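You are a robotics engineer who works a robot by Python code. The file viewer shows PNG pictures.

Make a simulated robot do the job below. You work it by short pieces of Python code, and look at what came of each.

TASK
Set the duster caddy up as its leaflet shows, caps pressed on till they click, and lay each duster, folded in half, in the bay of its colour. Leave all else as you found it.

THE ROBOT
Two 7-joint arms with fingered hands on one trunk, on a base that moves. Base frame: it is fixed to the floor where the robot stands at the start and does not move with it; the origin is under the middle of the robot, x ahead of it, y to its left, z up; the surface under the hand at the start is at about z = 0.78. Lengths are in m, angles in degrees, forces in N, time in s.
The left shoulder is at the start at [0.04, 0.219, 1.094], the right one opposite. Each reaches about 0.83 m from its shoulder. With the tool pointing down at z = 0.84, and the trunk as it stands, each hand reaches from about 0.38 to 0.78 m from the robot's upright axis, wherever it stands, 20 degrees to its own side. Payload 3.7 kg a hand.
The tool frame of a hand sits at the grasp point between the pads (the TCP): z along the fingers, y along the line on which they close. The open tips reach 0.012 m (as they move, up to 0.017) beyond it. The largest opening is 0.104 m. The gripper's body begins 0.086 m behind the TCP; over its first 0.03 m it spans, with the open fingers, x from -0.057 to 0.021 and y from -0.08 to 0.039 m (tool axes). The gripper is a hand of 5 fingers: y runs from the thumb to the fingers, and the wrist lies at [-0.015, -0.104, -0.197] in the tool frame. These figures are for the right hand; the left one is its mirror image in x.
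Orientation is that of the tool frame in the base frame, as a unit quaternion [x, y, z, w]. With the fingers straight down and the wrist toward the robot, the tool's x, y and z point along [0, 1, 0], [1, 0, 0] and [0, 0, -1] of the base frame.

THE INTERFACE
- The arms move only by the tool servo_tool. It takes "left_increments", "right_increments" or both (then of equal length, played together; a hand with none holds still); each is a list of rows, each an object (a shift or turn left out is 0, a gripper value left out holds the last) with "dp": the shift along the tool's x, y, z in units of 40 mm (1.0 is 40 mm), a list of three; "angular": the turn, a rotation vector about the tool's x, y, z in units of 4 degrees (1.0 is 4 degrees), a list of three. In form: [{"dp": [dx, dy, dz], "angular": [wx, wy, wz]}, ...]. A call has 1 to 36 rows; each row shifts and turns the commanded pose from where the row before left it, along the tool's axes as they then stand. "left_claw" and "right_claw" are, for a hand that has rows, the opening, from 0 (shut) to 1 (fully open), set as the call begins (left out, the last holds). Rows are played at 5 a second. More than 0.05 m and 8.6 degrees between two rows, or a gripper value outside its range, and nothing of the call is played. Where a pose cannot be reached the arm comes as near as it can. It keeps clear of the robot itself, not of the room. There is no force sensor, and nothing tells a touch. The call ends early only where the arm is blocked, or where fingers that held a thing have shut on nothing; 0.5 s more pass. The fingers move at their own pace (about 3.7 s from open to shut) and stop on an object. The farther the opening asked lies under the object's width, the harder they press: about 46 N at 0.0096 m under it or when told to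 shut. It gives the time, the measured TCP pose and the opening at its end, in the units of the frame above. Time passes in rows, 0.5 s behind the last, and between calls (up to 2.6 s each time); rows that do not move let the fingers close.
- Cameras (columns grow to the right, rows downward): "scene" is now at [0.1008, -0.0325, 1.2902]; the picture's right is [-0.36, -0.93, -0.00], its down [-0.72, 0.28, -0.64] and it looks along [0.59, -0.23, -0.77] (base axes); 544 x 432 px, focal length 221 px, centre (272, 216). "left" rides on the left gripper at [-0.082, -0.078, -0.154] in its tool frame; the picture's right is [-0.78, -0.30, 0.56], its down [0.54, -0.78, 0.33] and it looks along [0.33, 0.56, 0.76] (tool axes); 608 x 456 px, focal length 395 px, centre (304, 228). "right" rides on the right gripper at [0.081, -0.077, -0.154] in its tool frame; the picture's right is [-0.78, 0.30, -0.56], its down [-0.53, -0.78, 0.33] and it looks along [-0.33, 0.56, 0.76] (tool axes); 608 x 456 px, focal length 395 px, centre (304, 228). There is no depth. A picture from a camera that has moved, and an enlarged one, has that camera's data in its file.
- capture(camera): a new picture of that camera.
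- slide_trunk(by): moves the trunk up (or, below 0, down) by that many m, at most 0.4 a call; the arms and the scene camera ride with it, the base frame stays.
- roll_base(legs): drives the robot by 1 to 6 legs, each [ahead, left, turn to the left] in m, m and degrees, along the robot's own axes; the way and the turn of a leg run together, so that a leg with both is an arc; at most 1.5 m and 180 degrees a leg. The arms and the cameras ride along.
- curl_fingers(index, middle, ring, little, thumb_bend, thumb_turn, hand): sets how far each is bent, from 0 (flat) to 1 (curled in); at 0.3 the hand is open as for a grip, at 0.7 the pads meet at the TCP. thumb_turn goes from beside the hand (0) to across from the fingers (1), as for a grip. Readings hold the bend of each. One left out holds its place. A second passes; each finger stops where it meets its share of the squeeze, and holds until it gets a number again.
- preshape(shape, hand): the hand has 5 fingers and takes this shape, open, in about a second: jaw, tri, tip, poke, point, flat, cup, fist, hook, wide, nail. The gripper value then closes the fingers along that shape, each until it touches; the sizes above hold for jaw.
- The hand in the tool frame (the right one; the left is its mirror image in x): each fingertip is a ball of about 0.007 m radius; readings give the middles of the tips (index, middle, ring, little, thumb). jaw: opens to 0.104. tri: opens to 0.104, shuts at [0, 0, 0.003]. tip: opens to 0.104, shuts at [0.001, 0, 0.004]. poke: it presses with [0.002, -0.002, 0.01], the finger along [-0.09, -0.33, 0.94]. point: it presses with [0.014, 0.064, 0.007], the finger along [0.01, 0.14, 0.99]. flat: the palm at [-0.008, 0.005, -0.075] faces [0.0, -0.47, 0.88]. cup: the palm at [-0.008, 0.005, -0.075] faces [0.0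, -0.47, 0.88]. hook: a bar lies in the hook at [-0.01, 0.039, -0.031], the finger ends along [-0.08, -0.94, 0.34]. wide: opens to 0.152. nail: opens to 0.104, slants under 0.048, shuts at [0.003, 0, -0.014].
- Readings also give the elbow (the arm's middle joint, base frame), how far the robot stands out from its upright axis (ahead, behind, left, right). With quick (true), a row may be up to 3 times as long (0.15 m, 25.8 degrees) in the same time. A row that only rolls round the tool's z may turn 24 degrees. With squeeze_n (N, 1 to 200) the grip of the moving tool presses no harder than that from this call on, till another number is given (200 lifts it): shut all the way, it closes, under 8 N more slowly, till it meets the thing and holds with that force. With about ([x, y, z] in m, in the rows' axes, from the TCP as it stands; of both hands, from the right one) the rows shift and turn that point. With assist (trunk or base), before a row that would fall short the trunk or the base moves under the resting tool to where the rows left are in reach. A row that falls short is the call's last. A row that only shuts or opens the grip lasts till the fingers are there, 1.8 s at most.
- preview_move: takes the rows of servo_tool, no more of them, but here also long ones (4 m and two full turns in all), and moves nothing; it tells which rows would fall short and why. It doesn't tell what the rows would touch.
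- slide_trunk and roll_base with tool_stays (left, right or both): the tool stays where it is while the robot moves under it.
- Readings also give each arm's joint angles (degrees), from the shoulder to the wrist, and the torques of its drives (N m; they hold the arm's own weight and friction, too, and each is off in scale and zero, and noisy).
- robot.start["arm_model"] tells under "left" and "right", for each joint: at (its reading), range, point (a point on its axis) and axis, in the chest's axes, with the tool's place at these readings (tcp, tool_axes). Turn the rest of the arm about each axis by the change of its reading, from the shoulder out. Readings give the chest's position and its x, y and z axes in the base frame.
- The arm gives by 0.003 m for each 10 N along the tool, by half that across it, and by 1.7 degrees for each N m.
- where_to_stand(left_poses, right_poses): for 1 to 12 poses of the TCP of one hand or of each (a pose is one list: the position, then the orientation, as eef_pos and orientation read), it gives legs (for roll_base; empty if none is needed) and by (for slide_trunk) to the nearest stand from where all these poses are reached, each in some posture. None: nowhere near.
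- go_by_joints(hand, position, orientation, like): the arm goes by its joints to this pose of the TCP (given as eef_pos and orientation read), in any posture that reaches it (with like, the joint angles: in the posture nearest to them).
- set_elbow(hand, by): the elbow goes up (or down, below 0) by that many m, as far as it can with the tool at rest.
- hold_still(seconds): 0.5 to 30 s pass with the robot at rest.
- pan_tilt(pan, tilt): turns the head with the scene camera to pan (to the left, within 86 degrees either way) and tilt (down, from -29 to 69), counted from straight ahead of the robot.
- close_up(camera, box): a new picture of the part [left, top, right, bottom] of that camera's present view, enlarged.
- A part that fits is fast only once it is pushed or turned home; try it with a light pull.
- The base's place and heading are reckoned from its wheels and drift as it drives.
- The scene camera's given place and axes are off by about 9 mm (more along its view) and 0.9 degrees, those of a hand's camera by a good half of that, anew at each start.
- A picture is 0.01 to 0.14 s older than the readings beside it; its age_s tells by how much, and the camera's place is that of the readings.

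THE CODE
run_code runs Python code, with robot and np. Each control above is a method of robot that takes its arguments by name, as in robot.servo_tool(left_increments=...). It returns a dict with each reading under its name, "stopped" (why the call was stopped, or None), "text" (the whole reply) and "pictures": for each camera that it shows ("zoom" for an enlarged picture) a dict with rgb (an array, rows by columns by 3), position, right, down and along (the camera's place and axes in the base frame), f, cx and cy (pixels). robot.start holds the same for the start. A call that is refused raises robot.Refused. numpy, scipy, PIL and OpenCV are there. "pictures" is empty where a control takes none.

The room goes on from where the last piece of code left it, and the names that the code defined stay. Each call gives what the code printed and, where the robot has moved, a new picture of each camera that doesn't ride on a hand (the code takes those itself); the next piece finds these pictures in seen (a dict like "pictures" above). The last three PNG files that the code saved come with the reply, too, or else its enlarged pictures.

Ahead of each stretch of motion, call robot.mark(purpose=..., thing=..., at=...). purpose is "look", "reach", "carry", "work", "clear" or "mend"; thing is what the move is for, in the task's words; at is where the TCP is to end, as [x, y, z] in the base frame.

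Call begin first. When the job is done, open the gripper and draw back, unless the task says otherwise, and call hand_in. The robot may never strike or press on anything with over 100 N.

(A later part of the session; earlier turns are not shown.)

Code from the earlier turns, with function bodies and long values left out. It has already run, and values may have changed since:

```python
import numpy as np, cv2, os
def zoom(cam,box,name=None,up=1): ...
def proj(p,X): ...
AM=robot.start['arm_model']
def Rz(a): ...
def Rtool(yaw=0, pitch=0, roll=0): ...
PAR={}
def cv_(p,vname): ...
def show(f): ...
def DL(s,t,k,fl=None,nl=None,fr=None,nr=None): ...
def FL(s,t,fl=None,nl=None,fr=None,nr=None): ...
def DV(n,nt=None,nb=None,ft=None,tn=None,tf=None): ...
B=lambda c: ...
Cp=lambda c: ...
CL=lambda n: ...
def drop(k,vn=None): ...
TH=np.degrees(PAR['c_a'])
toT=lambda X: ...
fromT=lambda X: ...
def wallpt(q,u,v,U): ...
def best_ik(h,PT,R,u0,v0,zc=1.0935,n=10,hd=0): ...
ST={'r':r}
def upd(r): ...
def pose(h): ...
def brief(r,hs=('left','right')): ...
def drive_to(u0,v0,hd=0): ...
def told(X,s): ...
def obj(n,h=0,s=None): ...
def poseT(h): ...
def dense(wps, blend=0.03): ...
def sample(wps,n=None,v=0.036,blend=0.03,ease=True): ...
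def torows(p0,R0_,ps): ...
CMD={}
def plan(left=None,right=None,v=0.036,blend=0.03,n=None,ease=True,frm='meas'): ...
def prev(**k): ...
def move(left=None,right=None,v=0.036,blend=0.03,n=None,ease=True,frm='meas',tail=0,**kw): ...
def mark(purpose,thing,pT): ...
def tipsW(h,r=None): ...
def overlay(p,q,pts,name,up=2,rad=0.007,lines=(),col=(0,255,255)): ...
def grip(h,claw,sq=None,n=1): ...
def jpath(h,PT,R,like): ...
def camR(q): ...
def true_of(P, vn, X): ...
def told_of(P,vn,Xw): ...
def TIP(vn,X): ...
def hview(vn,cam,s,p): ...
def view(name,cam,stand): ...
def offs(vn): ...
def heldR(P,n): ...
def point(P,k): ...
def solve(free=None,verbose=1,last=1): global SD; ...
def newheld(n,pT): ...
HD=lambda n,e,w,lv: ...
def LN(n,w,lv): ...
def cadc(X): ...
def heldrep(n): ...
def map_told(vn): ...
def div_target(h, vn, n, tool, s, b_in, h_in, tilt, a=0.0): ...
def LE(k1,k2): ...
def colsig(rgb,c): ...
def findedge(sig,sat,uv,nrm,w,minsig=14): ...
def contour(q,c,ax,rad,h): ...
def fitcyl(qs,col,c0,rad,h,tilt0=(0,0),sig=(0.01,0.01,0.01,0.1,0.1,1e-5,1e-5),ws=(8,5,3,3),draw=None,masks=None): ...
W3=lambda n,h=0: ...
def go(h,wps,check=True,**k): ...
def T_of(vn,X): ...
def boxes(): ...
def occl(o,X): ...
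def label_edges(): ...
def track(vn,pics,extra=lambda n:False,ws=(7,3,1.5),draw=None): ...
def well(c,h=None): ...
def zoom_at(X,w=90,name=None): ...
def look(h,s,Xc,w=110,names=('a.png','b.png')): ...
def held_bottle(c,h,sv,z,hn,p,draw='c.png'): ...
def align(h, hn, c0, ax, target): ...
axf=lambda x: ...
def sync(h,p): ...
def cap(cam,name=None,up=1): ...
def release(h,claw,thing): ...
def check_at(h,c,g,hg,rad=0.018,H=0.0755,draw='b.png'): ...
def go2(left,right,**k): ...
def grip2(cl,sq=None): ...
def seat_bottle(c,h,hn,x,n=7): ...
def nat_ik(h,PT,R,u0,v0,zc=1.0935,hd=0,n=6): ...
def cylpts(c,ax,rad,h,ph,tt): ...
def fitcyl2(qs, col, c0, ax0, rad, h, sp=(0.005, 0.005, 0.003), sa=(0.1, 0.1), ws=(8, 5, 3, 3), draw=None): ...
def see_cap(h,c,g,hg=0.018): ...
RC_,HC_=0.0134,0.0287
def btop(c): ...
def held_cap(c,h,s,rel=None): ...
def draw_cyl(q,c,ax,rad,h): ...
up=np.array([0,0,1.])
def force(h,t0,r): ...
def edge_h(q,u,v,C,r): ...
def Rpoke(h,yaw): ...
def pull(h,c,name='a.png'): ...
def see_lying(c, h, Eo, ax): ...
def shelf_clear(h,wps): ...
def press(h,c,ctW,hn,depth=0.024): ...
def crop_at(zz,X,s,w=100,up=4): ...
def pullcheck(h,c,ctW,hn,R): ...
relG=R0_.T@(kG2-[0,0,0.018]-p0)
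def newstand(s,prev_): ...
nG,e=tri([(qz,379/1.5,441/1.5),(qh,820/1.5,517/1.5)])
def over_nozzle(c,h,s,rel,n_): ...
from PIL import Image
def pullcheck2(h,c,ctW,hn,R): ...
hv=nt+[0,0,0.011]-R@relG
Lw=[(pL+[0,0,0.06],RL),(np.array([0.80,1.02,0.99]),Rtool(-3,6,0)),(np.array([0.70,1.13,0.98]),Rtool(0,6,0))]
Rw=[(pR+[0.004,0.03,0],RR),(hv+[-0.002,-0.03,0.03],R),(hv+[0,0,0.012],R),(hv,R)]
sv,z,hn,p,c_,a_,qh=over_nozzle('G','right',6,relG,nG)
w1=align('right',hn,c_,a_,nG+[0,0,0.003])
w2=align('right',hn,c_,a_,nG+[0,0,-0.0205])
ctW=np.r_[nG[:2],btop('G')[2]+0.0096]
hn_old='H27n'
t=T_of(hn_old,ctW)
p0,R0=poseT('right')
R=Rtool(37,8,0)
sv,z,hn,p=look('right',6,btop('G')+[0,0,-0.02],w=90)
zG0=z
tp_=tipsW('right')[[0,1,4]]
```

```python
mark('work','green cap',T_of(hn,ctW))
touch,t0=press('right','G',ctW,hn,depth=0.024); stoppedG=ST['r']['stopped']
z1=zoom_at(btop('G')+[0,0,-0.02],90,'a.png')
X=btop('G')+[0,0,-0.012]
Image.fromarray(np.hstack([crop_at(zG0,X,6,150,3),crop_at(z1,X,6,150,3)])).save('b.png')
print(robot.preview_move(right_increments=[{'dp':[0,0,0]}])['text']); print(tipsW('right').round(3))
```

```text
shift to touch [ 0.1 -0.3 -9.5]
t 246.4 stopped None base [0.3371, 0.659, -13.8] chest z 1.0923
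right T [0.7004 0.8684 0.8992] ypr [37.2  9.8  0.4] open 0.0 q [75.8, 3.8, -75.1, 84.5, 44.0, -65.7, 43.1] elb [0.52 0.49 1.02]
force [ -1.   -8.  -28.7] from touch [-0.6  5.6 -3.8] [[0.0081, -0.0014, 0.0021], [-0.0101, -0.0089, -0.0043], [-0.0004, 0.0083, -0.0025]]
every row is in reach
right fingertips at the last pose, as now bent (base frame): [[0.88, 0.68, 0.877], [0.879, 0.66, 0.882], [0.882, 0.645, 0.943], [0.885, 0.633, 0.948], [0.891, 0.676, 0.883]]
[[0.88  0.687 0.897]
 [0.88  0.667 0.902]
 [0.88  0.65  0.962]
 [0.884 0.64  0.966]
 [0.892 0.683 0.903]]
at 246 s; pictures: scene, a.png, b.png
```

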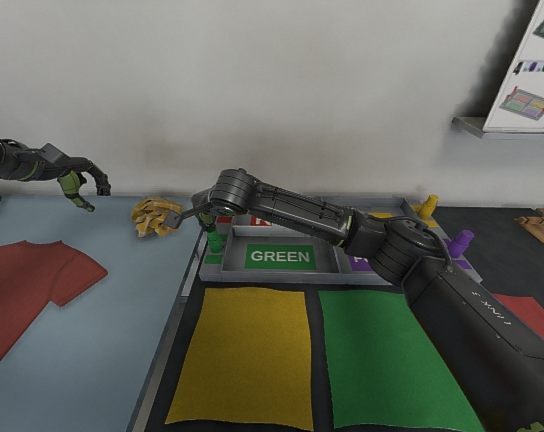

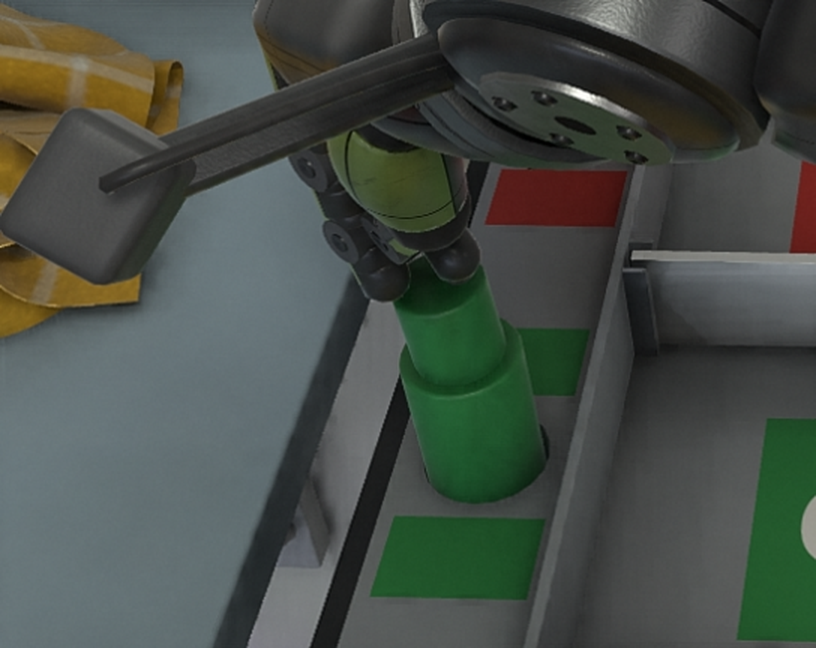

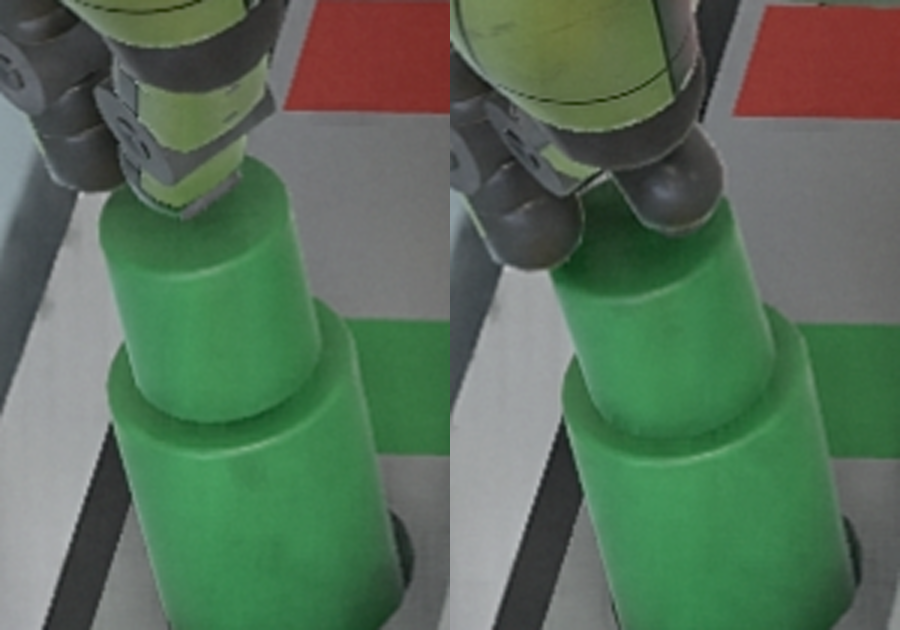

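```python
t=T_of(hn,ctW); R=Rtool(37,6,0)
r=move(right=[(np.r_[t[:2],t[2]+0.017],R)],n=2,ease=False,frm='cmd')
z2=zoom_at(btop('G')+[0,0,-0.02],90,'a.png'); zh=zoom('right',[168,260,348,395],'c.png')
Image.fromarray(np.hstack([crop_at(zG0,X,6,150,3),crop_at(z1,X,6,150,3),crop_at(z2,X,6,150,3)])).save('b.png')
```

```text
t 247.5 stopped None base [0.3371, 0.6588, -13.8] chest z 1.0921
right T [0.7011 0.8621 0.9112] ypr [37.3  6.2 -0.2] open 0.0 q [78.2, 2.9, -73.8, 82.9, 48.4, -69.8, 40.7] elb [0.52 0.5  1.03]
  err right [-0.5 -1.   0.8] mm [-0.1 -0.3  0.3] deg
at 247 s; pictures: scene, a.png, c.png, b.png
```

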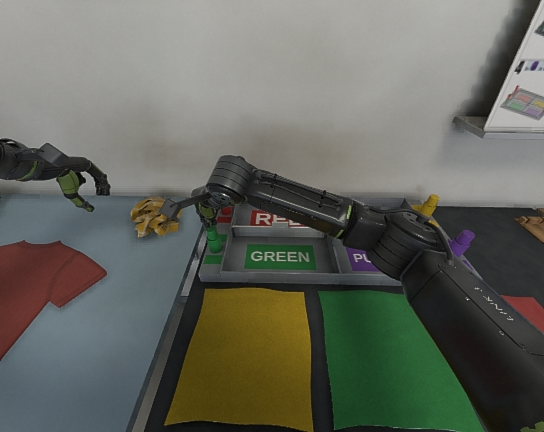

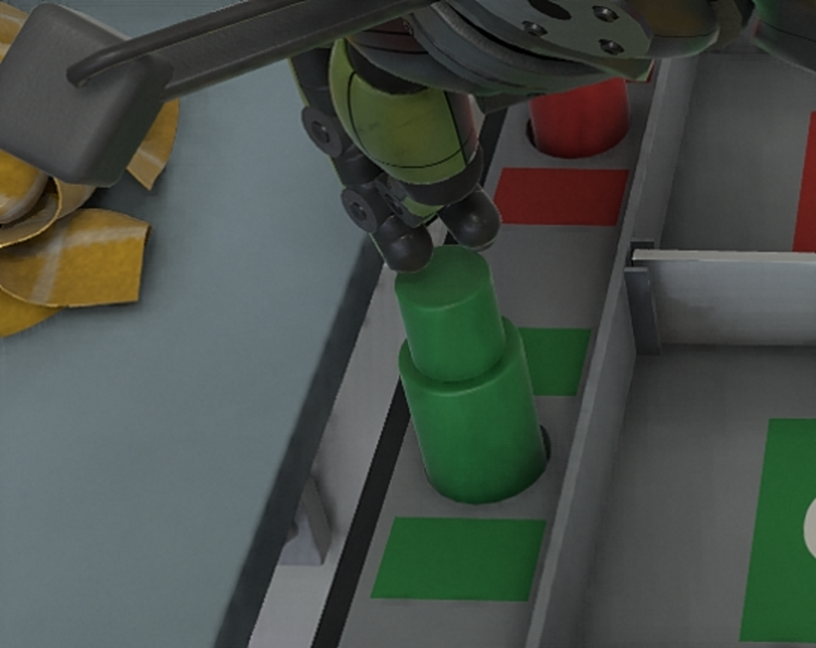

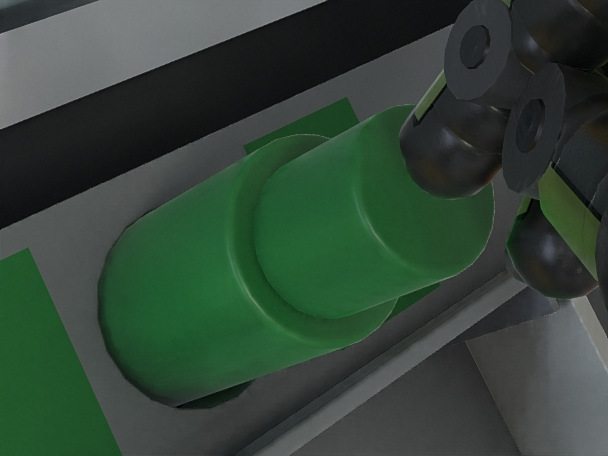

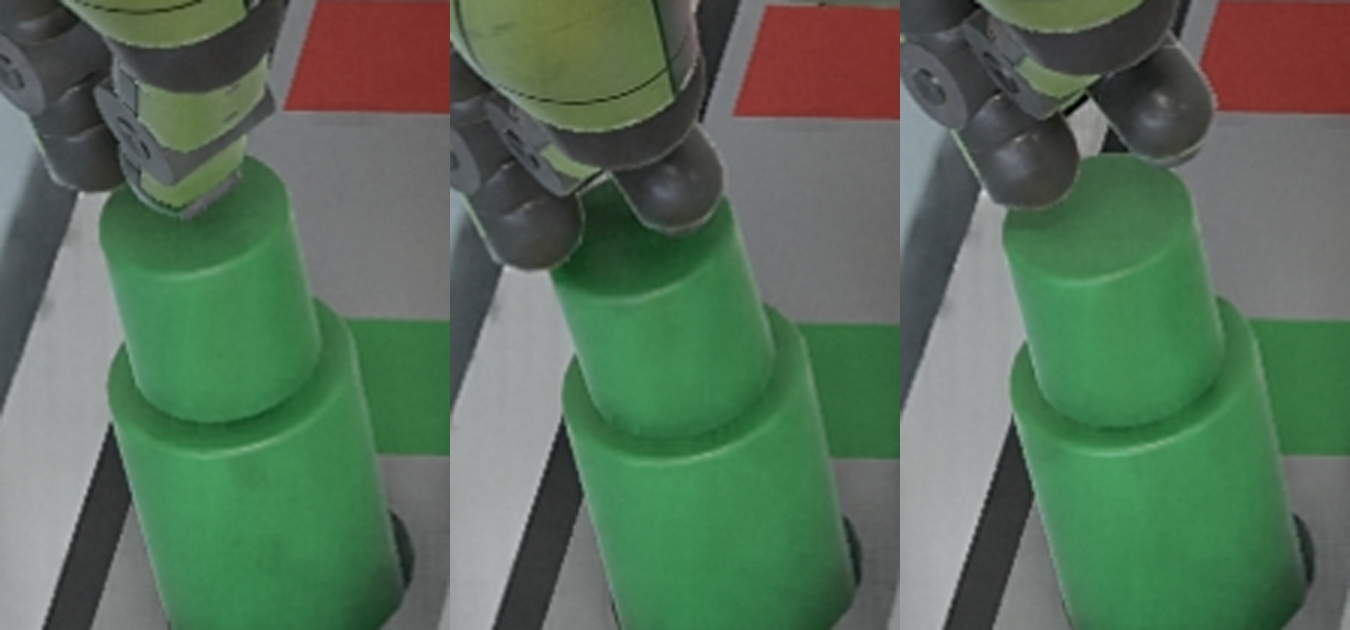

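```python
print(np.array(ST['r']['right_fingertips'])); print({k:v for k,v in ST['r'].items() if 'bend' in k})
sv,z,hn,p=look('right',6,btop('G')+[0,0,-0.02],w=90); track(sv,[z]); track(hn,[p]); print(offs(hn))
zh=zoom('right',[168,260,348,395]); qh=cv_(zh,hn); qz=cv_(z,sv)
c0=ctW-[0,0,0.029]
c_,a_,i=fitcyl2([qz,cv_(p,hn)],'G',c0,[0,0,1],RC_,0.029,sp=(0.0015,0.0015,0.0015),sa=(0.05,0.05),ws=(4,3,2),draw='c.png')
print(toT(c_-c0)*1000,a_,i)
tp=tipsW('right'); 
for q_,pp,nm in((qh,zh,'b.png'),(qz,z,'a.png')):
    L=draw_cyl(q_,c0,up,RC_,0.029)
    pts=[proj(q_,true_of(PAR,hn,tp[k])) for k in (0,1,4)]
    overlay(pp,q_,[true_of(PAR,hn,tp[k]) for k in (0,1,4)]+[ctW],nm,2,lines=L)
print([ (toT(true_of(PAR,hn,tp[k])-ctW)*1000).round(1) for k in (0,1,4)])
```

```text
[[ 0.0075 -0.0031  0.0011]
 [-0.0105 -0.0101 -0.0045]
 [-0.0245 -0.0039 -0.066 ]
 [-0.0367 -0.0053 -0.0706]
 [-0.0002  0.0081 -0.0041]]
{'left_bend': [0.56, 0.55, 0.95, 0.96, 0.55, 1.0], 'right_bend': [0.73, 0.76, 1.0, 1.0, 0.79, 1.0]}
S30n 49 rms 0.56 []
H30n 34 rms 1.85 [(('LN', ('DL', 1, 1, 1, 1, -1), ('DL', 1, 1, 1, -1, 
[-3.4  9.7  0.6]
(qs, col, c0, ax0, rad, h, sp=(0.005, 0.005, 0.003), sa=(0.1, 0.1), ws=(8, 5, 3, 3), draw=None)
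[-0.66585588 -0.66799842 -1.41594532] [-0.01832449 -0.0019355   0.99983022] ([47, 28], 0.24)
[array([-7.6,  3.7, 15.9]), array([ -2.7, -15.2,  20.8]), array([ 5.3,  4.1, 22.5])]
at 247 s; pictures: c.png, b.png, a.png
```

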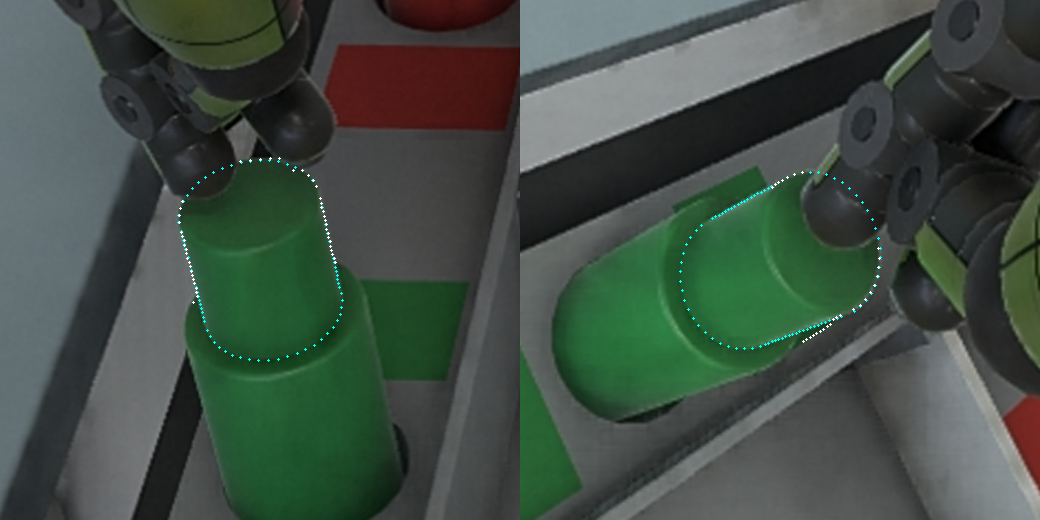

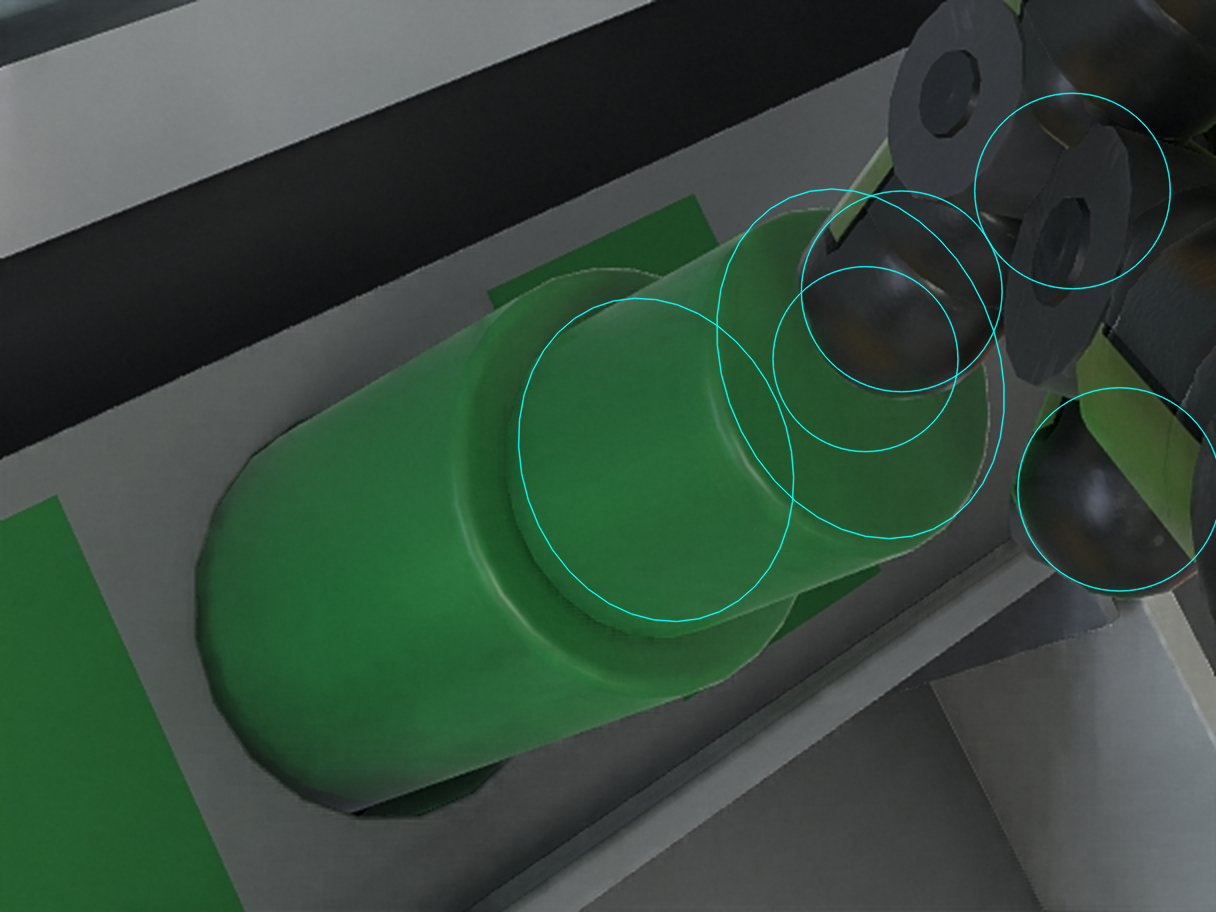

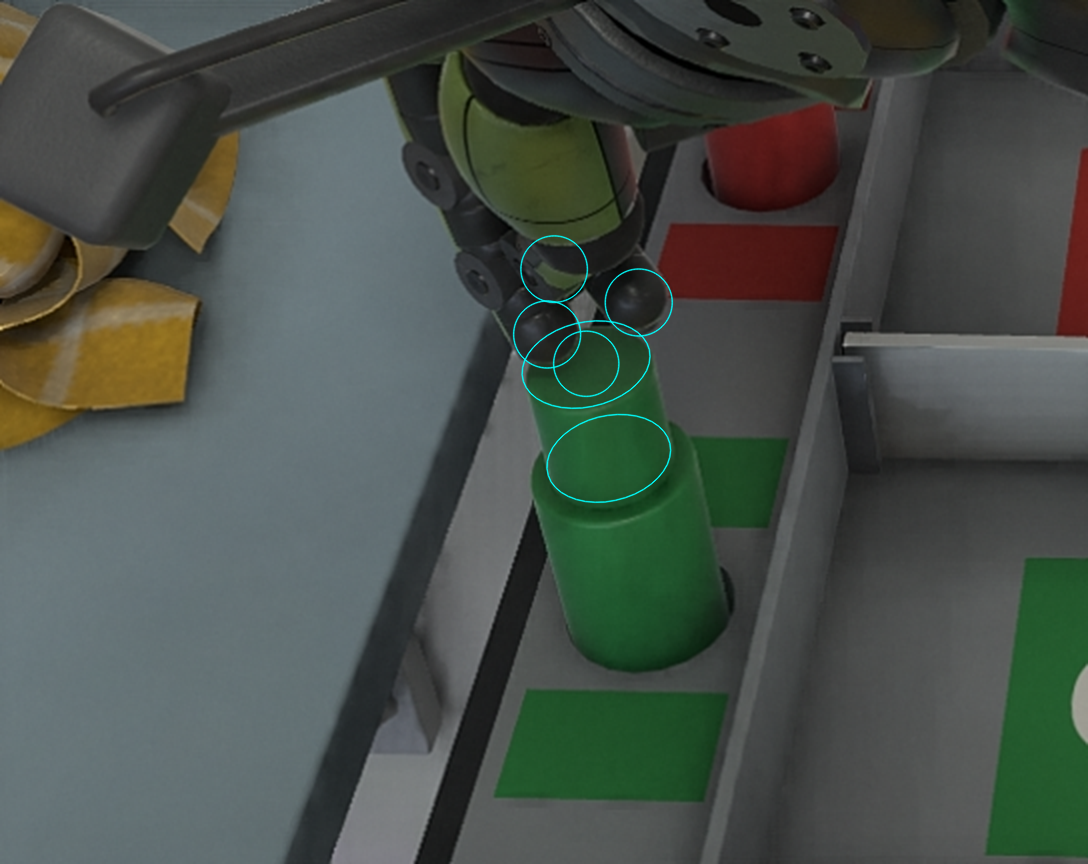

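```python
p0,R0=poseT('right'); R=R0
touch=p0+np.array([0.008,-0.0032,-0.0115]); lat=np.array([0.0005,-0.005,0])
mark('work','green cap',touch)
t0=ST['r']['right_joint torques']; D=0.027
rows=torows(p0,R0,[(touch+[0,0,0.006],R)]+[(touch-[0,0,D*f]+lat*f,R) for f in(0.1,0.4,0.75,1,1)])
r=upd(robot.servo_tool(right_increments=rows)); brief(r,['right']); CMD['right']=(touch-[0,0,D]+lat,R) if not r['stopped'] else poseT('right')
print('force',force('right',t0,r),'from touch',((poseT('right')[0]-touch)*1000).round(1),np.array(r['right_fingertips'])[[0,1,4]].tolist())
z3=zoom_at(btop('G')+[0,0,-0.02],90,'a.png'); zh=zoom('right',[168,260,348,395],'c.png')
Image.fromarray(np.hstack([crop_at(zG0,X,6,150,3),crop_at(z2,X,6,150,3),crop_at(z3,X,6,150,3)])).save('b.png')
print(robot.preview_move(right_increments=[{'dp':[0,0,0]}])['text']); print(tipsW('right').round(3))
```

```text
t 249.2 stopped None base [0.3371, 0.6589, -13.8] chest z 1.0925
right T [0.711  0.8548 0.8996] ypr [37.4  8.1  0.1] open 0.0 q [76.0, 4.0, -73.8, 81.7, 46.6, -66.1, 39.1] elb [0.52 0.49 1.02]
force [  1.    5.8 -42.3] from touch [ 1.8 -4.5 -0.1] [[0.0089, -0.0047, 0.0019], [-0.0113, -0.0037, -0.0039], [0.0003, 0.0038, -0.0007]]
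every row is in reach
right fingertips at the last pose, as now bent (base frame): [[0.883, 0.669, 0.869], [0.892, 0.652, 0.876], [0.889, 0.635, 0.932], [0.892, 0.624, 0.938], [0.894, 0.665, 0.873]]
[[0.884 0.671 0.897]
 [0.892 0.652 0.903]
 [0.889 0.636 0.959]
 [0.891 0.623 0.965]
 [0.895 0.666 0.901]]
at 249 s; pictures: scene, a.png, c.png, b.png
```

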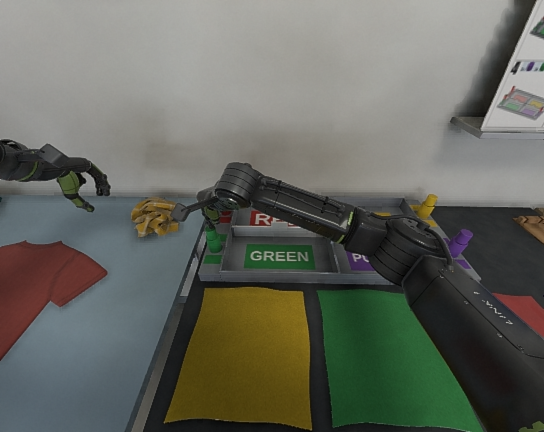

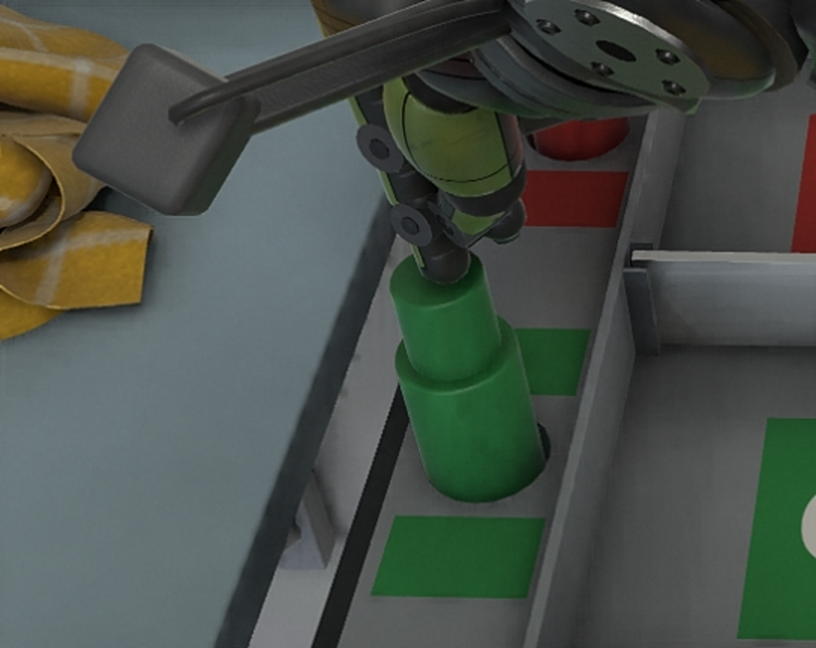

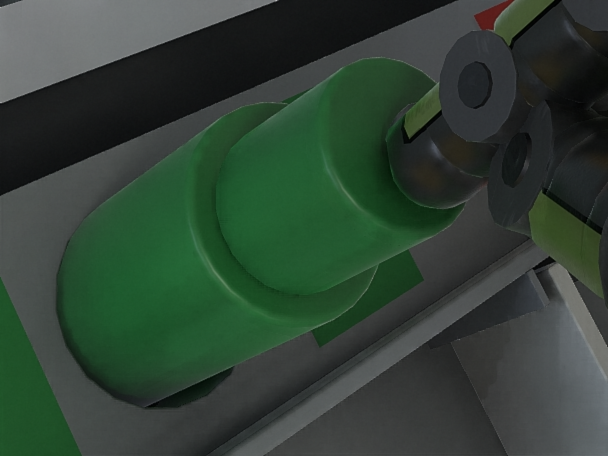

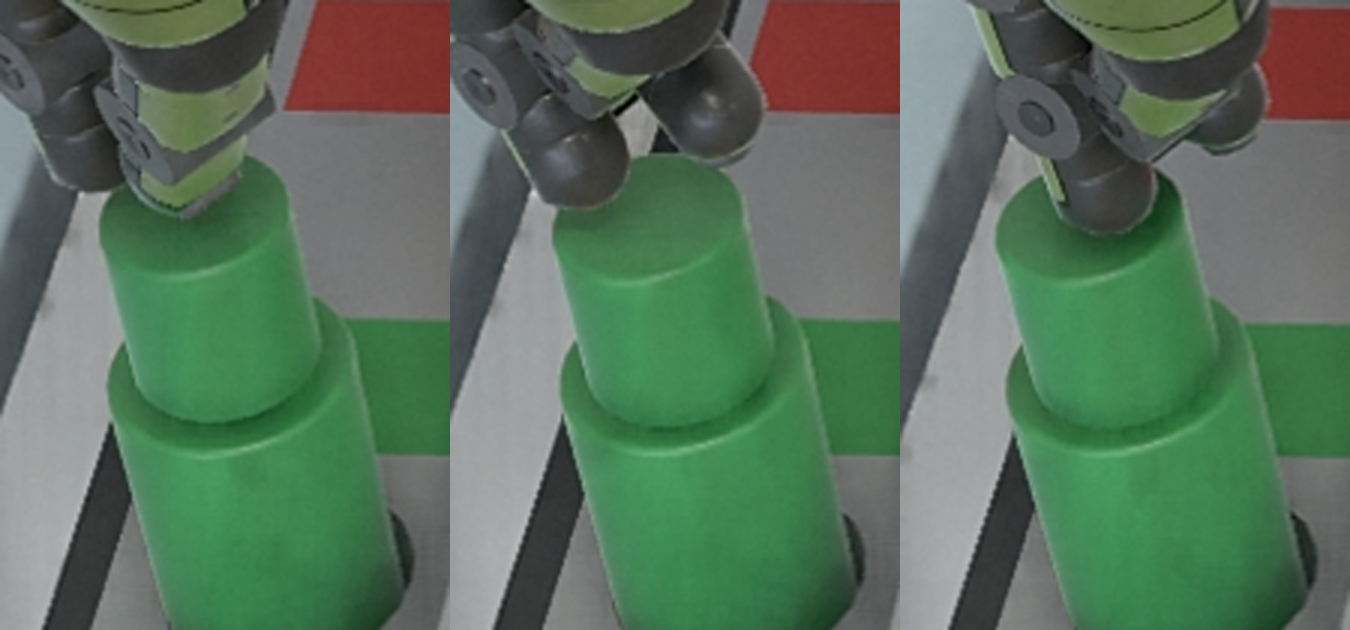

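```python
ctG=ctW+fromT(np.array([-0.001,-0.0005,0]))-fromT(np.zeros(3))
t=T_of(hn,ctG); R=Rtool(37,6,0); g=np.r_[t[:2],t[2]-0.012]; print(t)
r=move(right=[(np.r_[t[:2],t[2]+0.015],R)],n=2,ease=False,frm='cmd')
r=grip('right',0.35,200); z4=zoom_at(btop('G')+[0,0,-0.02],90)
Image.fromarray(np.hstack([crop_at(zG0,X,6,150,3),crop_at(z2,X,6,150,3),crop_at(z4,X,6,150,3)])).save('b.png')
assert ST['r']['right_opening']>0.031
r=move(right=[(g,R)],n=3,tail=0)
r=grip('right',0.15,6)
p0,R0_=pull('right','G')
```

```text
[0.70070901 0.86248269 0.89376078]
t 250.2 stopped None base [0.3371, 0.6591, -13.8] chest z 1.0918
right T [0.7003 0.8621 0.9085] ypr [36.8  6.   0. ] open 0.002 q [78.2, 2.9, -74.2, 82.8, 48.3, -69.7, 41.4] elb [0.52 0.5  1.03]
  err right [-0.4 -0.4 -0.3] mm [ 0.  -0.  -0.2] deg
t 251.5 stopped None base [0.3371, 0.6589, -13.8] chest z 1.0919
right T [0.7009 0.8624 0.9081] ypr [36.8  5.9 -0.1] open 0.0385 q [78.2, 2.8, -74.2, 82.7, 48.3, -69.7, 41.4] elb [0.52 0.5  1.03]
  tips [[0.0094, 0.0249, 0.0052], [-0.0101, 0.0275, 0.004], [-0.0024, -0.0263, 0.0019]]
t 252.8 stopped None base [0.3371, 0.6589, -13.8] chest z 1.0919
right T [0.701  0.8624 0.8817] ypr [36.8  5.9 -0.1] open 0.0362 q [75.5, 3.0, -75.7, 82.5, 45.8, -67.6, 41.9] elb [0.52 0.5  1.02]
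  err right [ 0.3 -0.1 -0.1] mm [-0.1  0.  -0.2] deg
t 253.9 stopped None base [0.3371, 0.6589, -13.8] chest z 1.0919
right T [0.701  0.8624 0.8817] ypr [36.8  5.9 -0.1] open 0.0202 q [75.5, 3.0, -75.7, 82.5, 45.8, -67.6, 41.9] elb [0.52 0.5  1.02]
  tips [[0.0079, 0.0155, 0.0037], [-0.0087, 0.0177, 0.0043], [0.0012, -0.0188, 0.0033]]
t 255.0 stopped None base [0.3371, 0.6589, -13.8] chest z 1.0919
right T [0.7012 0.8623 0.8876] ypr [36.8  5.9 -0.1] open 0.0211 q [76.0, 3.0, -75.2, 82.6, 46.3, -68.1, 41.6] elb [0.52 0.5  1.02]
  err right [ 0.2 -0.1 -0.1] mm [0. 0. 0.] deg
at 255 s; pictures: scene, b.png, a.png
```

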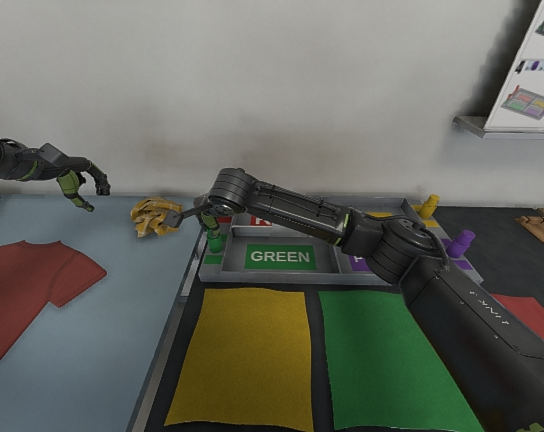

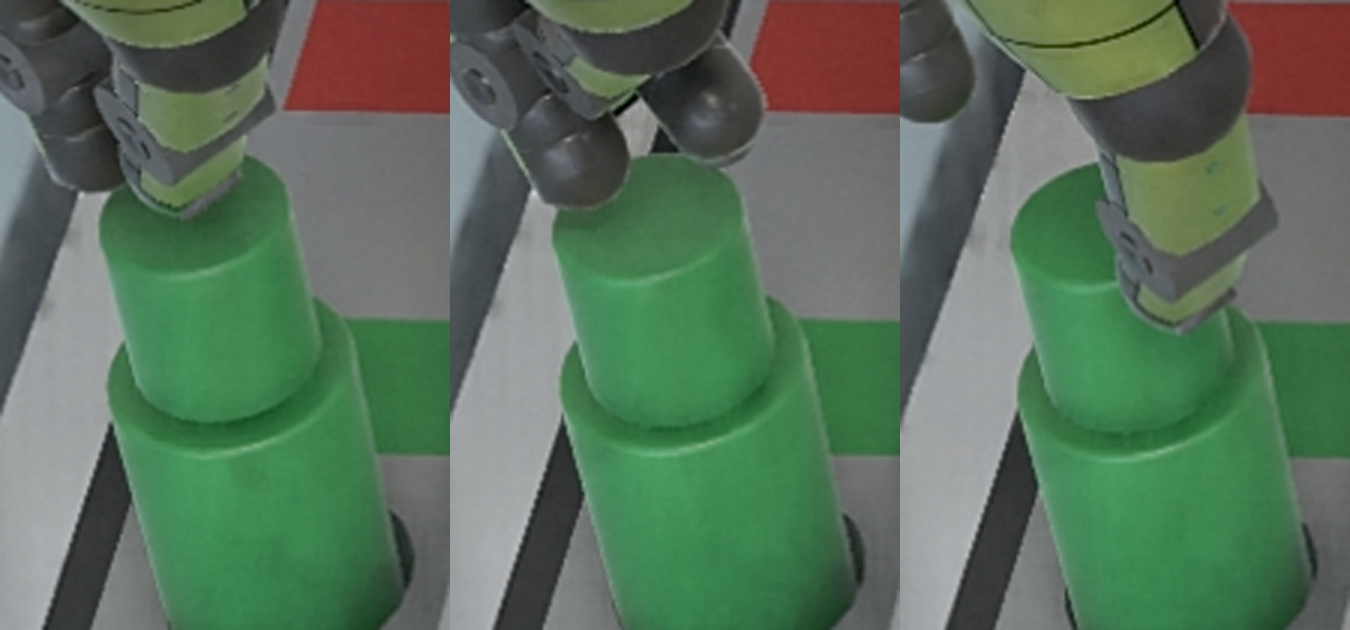

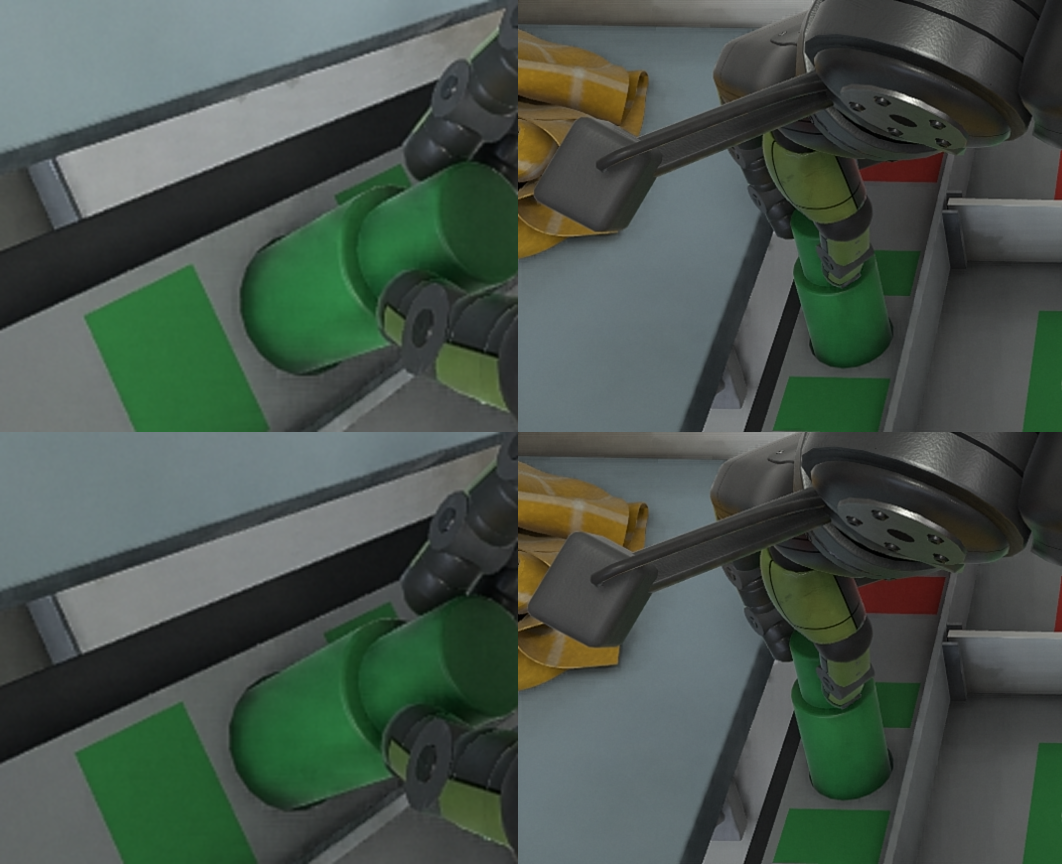

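```python
r=move(right=[(p0-[0,0,0.0005],R0_)],n=2,ease=False)
r=release('right',0.36,'green cap')
ps=cap('scene')
```

```text
t 256.7 stopped None base [0.3371, 0.6589, -13.8] chest z 1.0919
right T [0.7009 0.8607 0.8812] ypr [36.8  5.9 -0.1] open 0.0211 q [75.3, 3.4, -75.5, 82.9, 45.7, -67.6, 41.8] elb [0.52 0.5  1.02]
  err right [-0.1 -1.7 -0. ] mm [0. 0. 0.] deg
t 258.0 stopped None base [0.3371, 0.6589, -13.8] chest z 1.0919
right T [0.7008 0.8606 0.8808] ypr [36.8  5.9 -0.1] open 0.0378 q [75.3, 3.4, -75.5, 82.9, 45.7, -67.6, 41.8] elb [0.52 0.5  1.02]
(p, z, xr, yr, res=0.001, grid=0.05, name=None)
at 258 s; pictures: scene
```

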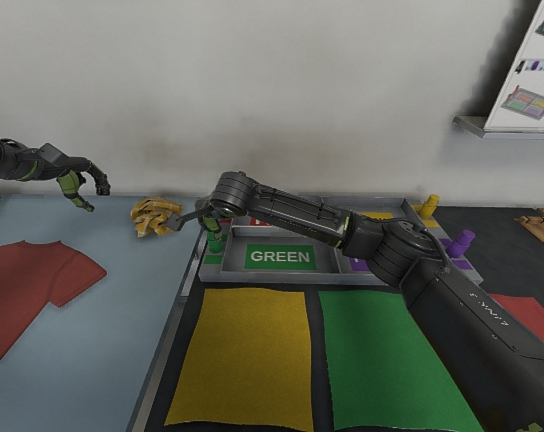

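```python
def orthoT(q,z,ur,vr,res=0.001,grid=0.05,name=None,gain=1.0):
    us=np.arange(ur[1],ur[0],-res); vs=np.arange(vr[1],vr[0],-res); V,U=np.meshgrid(vs,us)
    P=np.stack([U,V,np.full_like(U,z)],-1); Pw=P@Rz(TH).T
    uv=proj(q,Pw).astype(np.float32); uv[((Pw-np.array(q['position']))@np.array(q['along']))<=0]=-10
    im=np.ascontiguousarray(cv2.remap(q['rgb'],uv[...,0]-0.5,uv[...,1]-0.5,cv2.INTER_CUBIC))
    im=np.clip(im.astype(float)*gain,0,255).astype(np.uint8)
    if grid:
        ov=im.copy(); gu=np.arange(np.ceil(ur[0]/grid)*grid,ur[1],grid); gv=np.arange(np.ceil(vr[0]/grid)*grid,vr[1],grid)
        for x in gu: r_=int(round((ur[1]-x)/res)); cv2.line(ov,(0,r_),(im.shape[1],r_),(255,255,255),1)
        for y in gv: c=int(round((vr[1]-y)/res)); cv2.line(ov,(c,0),(c,im.shape[0]),(255,255,255),1)
        im=cv2.addWeighted(ov,0.25,im,0.75,0)
        for x in gu: cv2.putText(im,'%.2f'%x,(2,int(round((ur[1]-x)/res))-2),0,0.4,(0,255,255),1)
        for y in gv: cv2.putText(im,'%.2f'%y,(int(round((vr[1]-y)/res))+1,12),0,0.35,(0,255,255),1)
    if name: Image.fromarray(im).save(name)
    return im
print(np.allclose(fromT(np.array([0.3,0.2,0.1])),Rz(TH)@np.array([0.3,0.2,0.1])))
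zz=zoom('scene',[140,250,370,432]); q=cv_(zz,sv)
orthoT(q,0.785,(0.30,0.68),(0.50,1.0),0.0005,name='a.png',gain=1.4)
zoom('scene',[150,370,228,432],'b.png',2); zoom('scene',[275,270,353,332],'c.png',2)
print({k:ST['r'][k] for k in ST['r'] if 'stands' in k or 'out' in k or 'chest' in k}); print(AM['left']['range'])
```

```text
True
{"right joints allow a turn about the tool's z of": [70.0, -80.0], 'stands out': [0.59, 0.38, 0.59, 0.28], 'chest position': [0.3365, 0.6598, 1.0919], 'chest axes': [[0.9707, -0.2404, -0.002], [0.2404, 0.9707, -0.0023], [0.0025, 0.0018, 1.0]]}
[[-66.0, 170.0], [-23.0, 147.0], [-147.0, 147.0], [2.0, 144.0], [-164.0, 164.0], [-115.0, 115.0], [-172.0, 172.0]]
at 258 s; pictures: a.png, b.png, c.png
```

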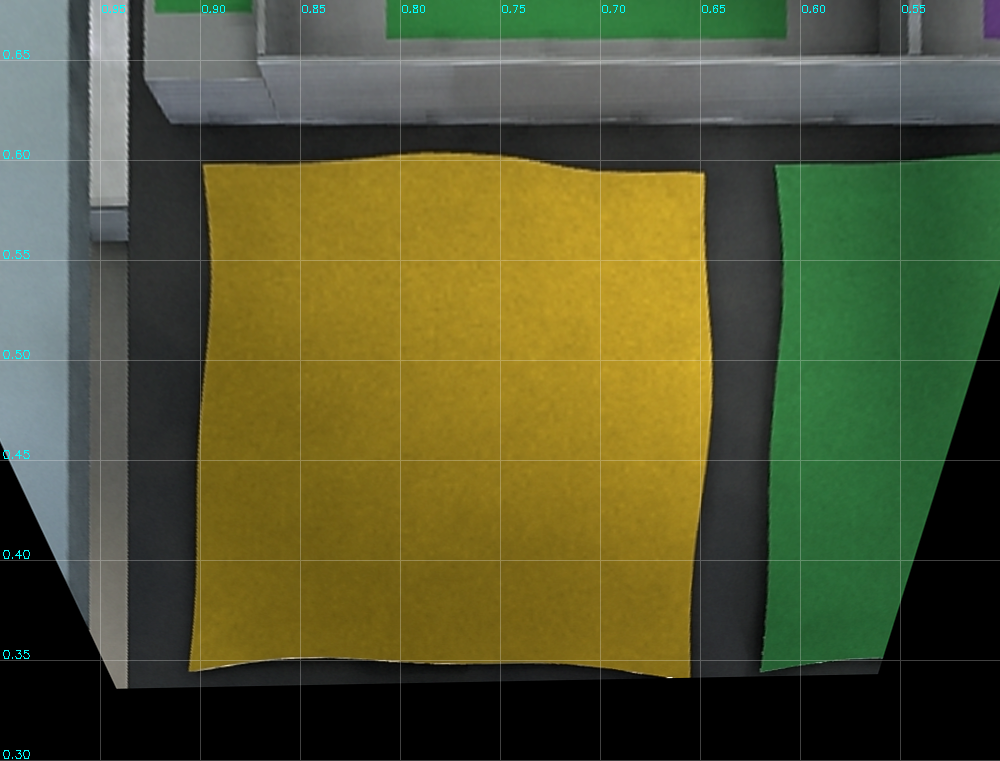

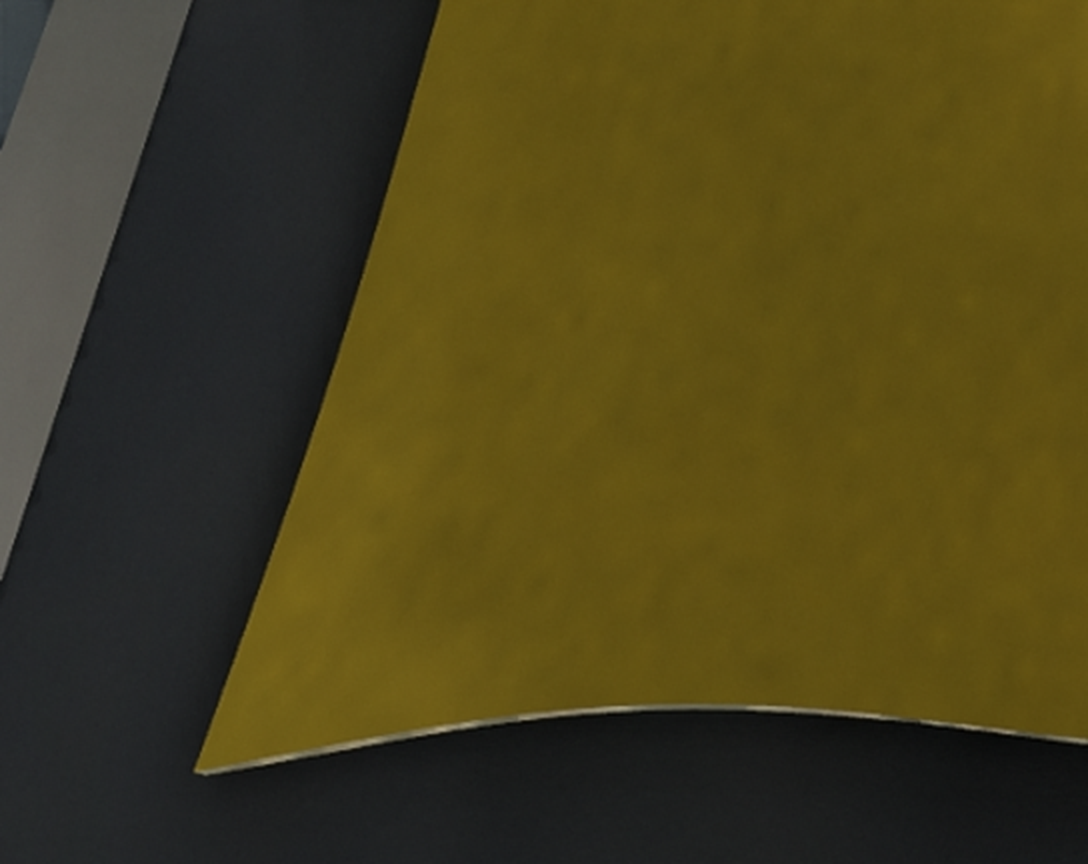

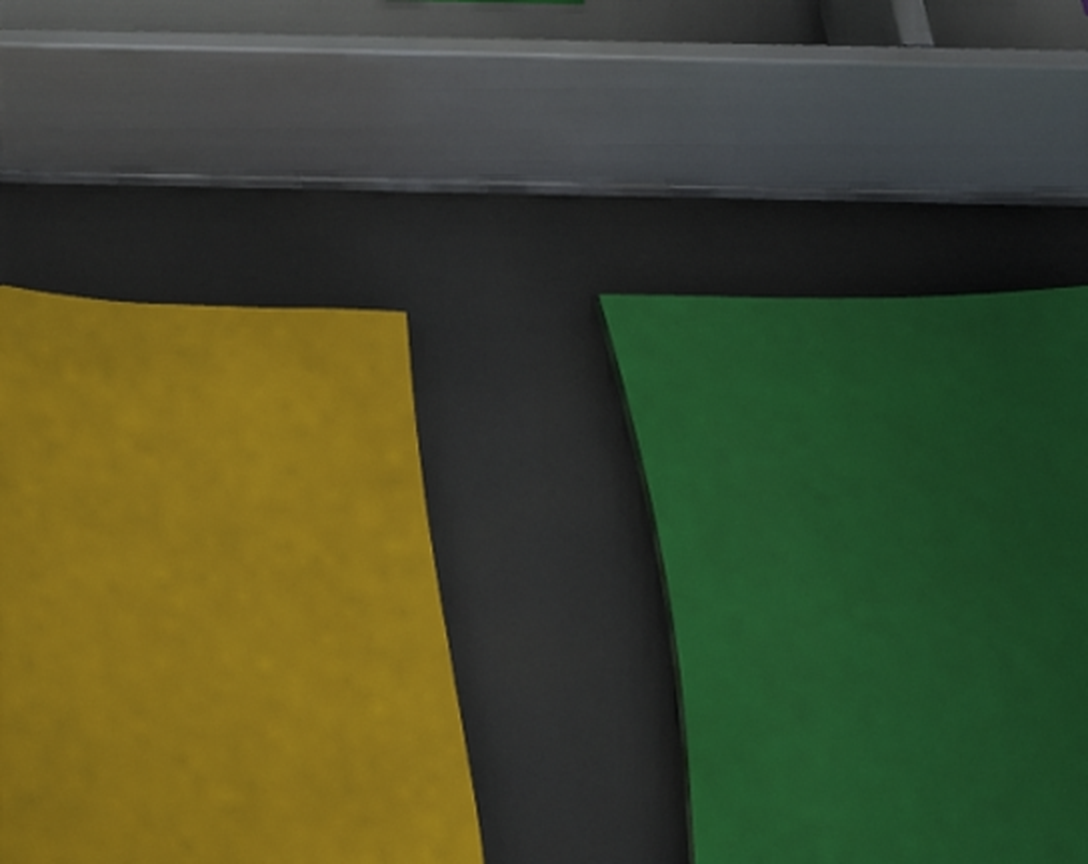

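```python
for u0 in (0.0,0.04,0.08):
    for h,s_ in(('right',-1),('left',1)):
        print(u0,h,nat_ik(h,[0.472,0.775+s_*0.095,0.79],Rtool(0,2,-s_*10),u0,0.775))
for PT,pit in(([0.81,0,0.92],10),([0.90,0,0.81],15)):
    for h,s_ in(('right',-1),('left',1)):
        print(h,PT,nat_ik(h,np.array(PT)+[0,0.409+s_*0.095,0],Rtool(-s_*18,pit,0),0.18,0.409))
bT=toT(list(ST['r']['robot x, y, heading'][:2])+[0]); print(bT)
pL,RL=poseT('left'); pR,RR=poseT('right')
hL=np.array([bT[0]+0.43,bT[1]+0.095,0.90]); hR=np.array([bT[0]+0.43,bT[1]-0.095,0.90])
Lw=[(np.array([0.66,1.05,0.975]),Rtool(0,4,-3)),(np.array([0.61,0.90,0.95]),Rtool(0,2,-10)),(hL,Rtool(0,2,-10))]
Rw=[(pR+[0,0,0.06],RR),(np.array([0.64,0.70,0.945]),Rtool(15,3,6)),(hR,Rtool(0,2,10))]
a,W=plan(left=Lw,right=Rw,n=16,blend=0.02); print(robot.preview_move(**a)['text'])
SL=sample(W['left'],16,0.036,0.02,True); SR=sample(W['right'],16,0.036,0.02,True)
cl=np.array([-0.082,-0.078,-0.154]); cr=np.array([0.081,-0.077,-0.154])
for l,r_ in zip(SL,SR): print(l[0].round(3),r_[0].round(3),np.linalg.norm(l[0]+l[1]@cl-r_[0]-r_[1]@cr).round(3))
```

```text
0.0 right (0.0, -25, 130, [45, 38, -60, 118, 27, -79, 68], [0.23, -0.4, 0.92])
0.0 left (0.0, -25, 150, [52, 40, -69, 118, 29, -77, 75], [0.24, 0.41, 0.94])
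0.04 right (0.0, -18, 154, [42, 40, -61, 126, 24, -83, 73], [0.22, -0.41, 0.91])
0.04 left (0.0, -18, 176, [50, 43, -70, 126, 26, -81, 79], [0.23, 0.42, 0.94])
0.08 right (0.0, -11, 179, [39, 42, -62, 133, 21, -87, 76], [0.2, -0.42, 0.91])
0.08 left (0.0, -11, 201, [47, 44, -71, 133, 22, -85, 83], [0.22, 0.43, 0.94])
right [0.81, 0, 0.92] (0.0, -25, 16, [68, 28, -56, 87, 44, -70, 31], [0.31, -0.35, 1.0])
left [0.81, 0, 0.92] (0.0, -25, 26, [74, 30, -65, 87, 48, -66, 36], [0.31, 0.36, 1.02])
right [0.9, 0, 0.81] (0.0, -25, 89, [64, 17, -59, 56, 42, -43, 19], [0.32, -0.29, 0.97])
left [0.9, 0, 0.81] (0.0, -25, 70, [70, 19, -73, 56, 48, -39, 27], [0.33, 0.31, 0.99])
[0.17313976 0.71958894 0.        ]
every row is in reach
left fingertips at the last pose, as now bent (base frame): [[0.801, 0.636, 0.898], [0.806, 0.652, 0.895], [0.778, 0.685, 0.949], [0.779, 0.697, 0.954], [0.752, 0.656, 0.895]]
right fingertips at the last pose, as now bent (base frame): [[0.761, 0.469, 0.899], [0.757, 0.451, 0.896], [0.716, 0.435, 0.952], [0.713, 0.423, 0.956], [0.707, 0.472, 0.896]]
[0.694 1.118 0.979] [0.701 0.861 0.894] 0.19
[0.684 1.097 0.978] [0.701 0.861 0.916] 0.163
[0.673 1.076 0.977] [0.699 0.857 0.934] 0.142
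[0.663 1.055 0.975] [0.694 0.843 0.941] 0.13
[0.655 1.034 0.972] [0.687 0.823 0.942] 0.127
[0.647 1.012 0.969] [0.679 0.803 0.942] 0.123
[0.64  0.99  0.965] [0.671 0.782 0.943] 0.12
[0.633 0.968 0.961] [0.663 0.762 0.943] 0.117
[0.626 0.947 0.958] [0.656 0.741 0.944] 0.114
[0.618 0.925 0.954] [0.648 0.721 0.944] 0.111
[0.612 0.903 0.949] [0.64  0.701 0.943] 0.109
[0.609 0.883 0.94 ] [0.632 0.683 0.935] 0.103
[0.607 0.863 0.928] [0.623 0.666 0.925] 0.097
[0.605 0.843 0.916] [0.615 0.649 0.914] 0.091
[0.604 0.823 0.905] [0.607 0.631 0.904] 0.085
[0.603 0.815 0.9  ] [0.603 0.625 0.9  ] 0.083
at 258 s; pictures: scene
```

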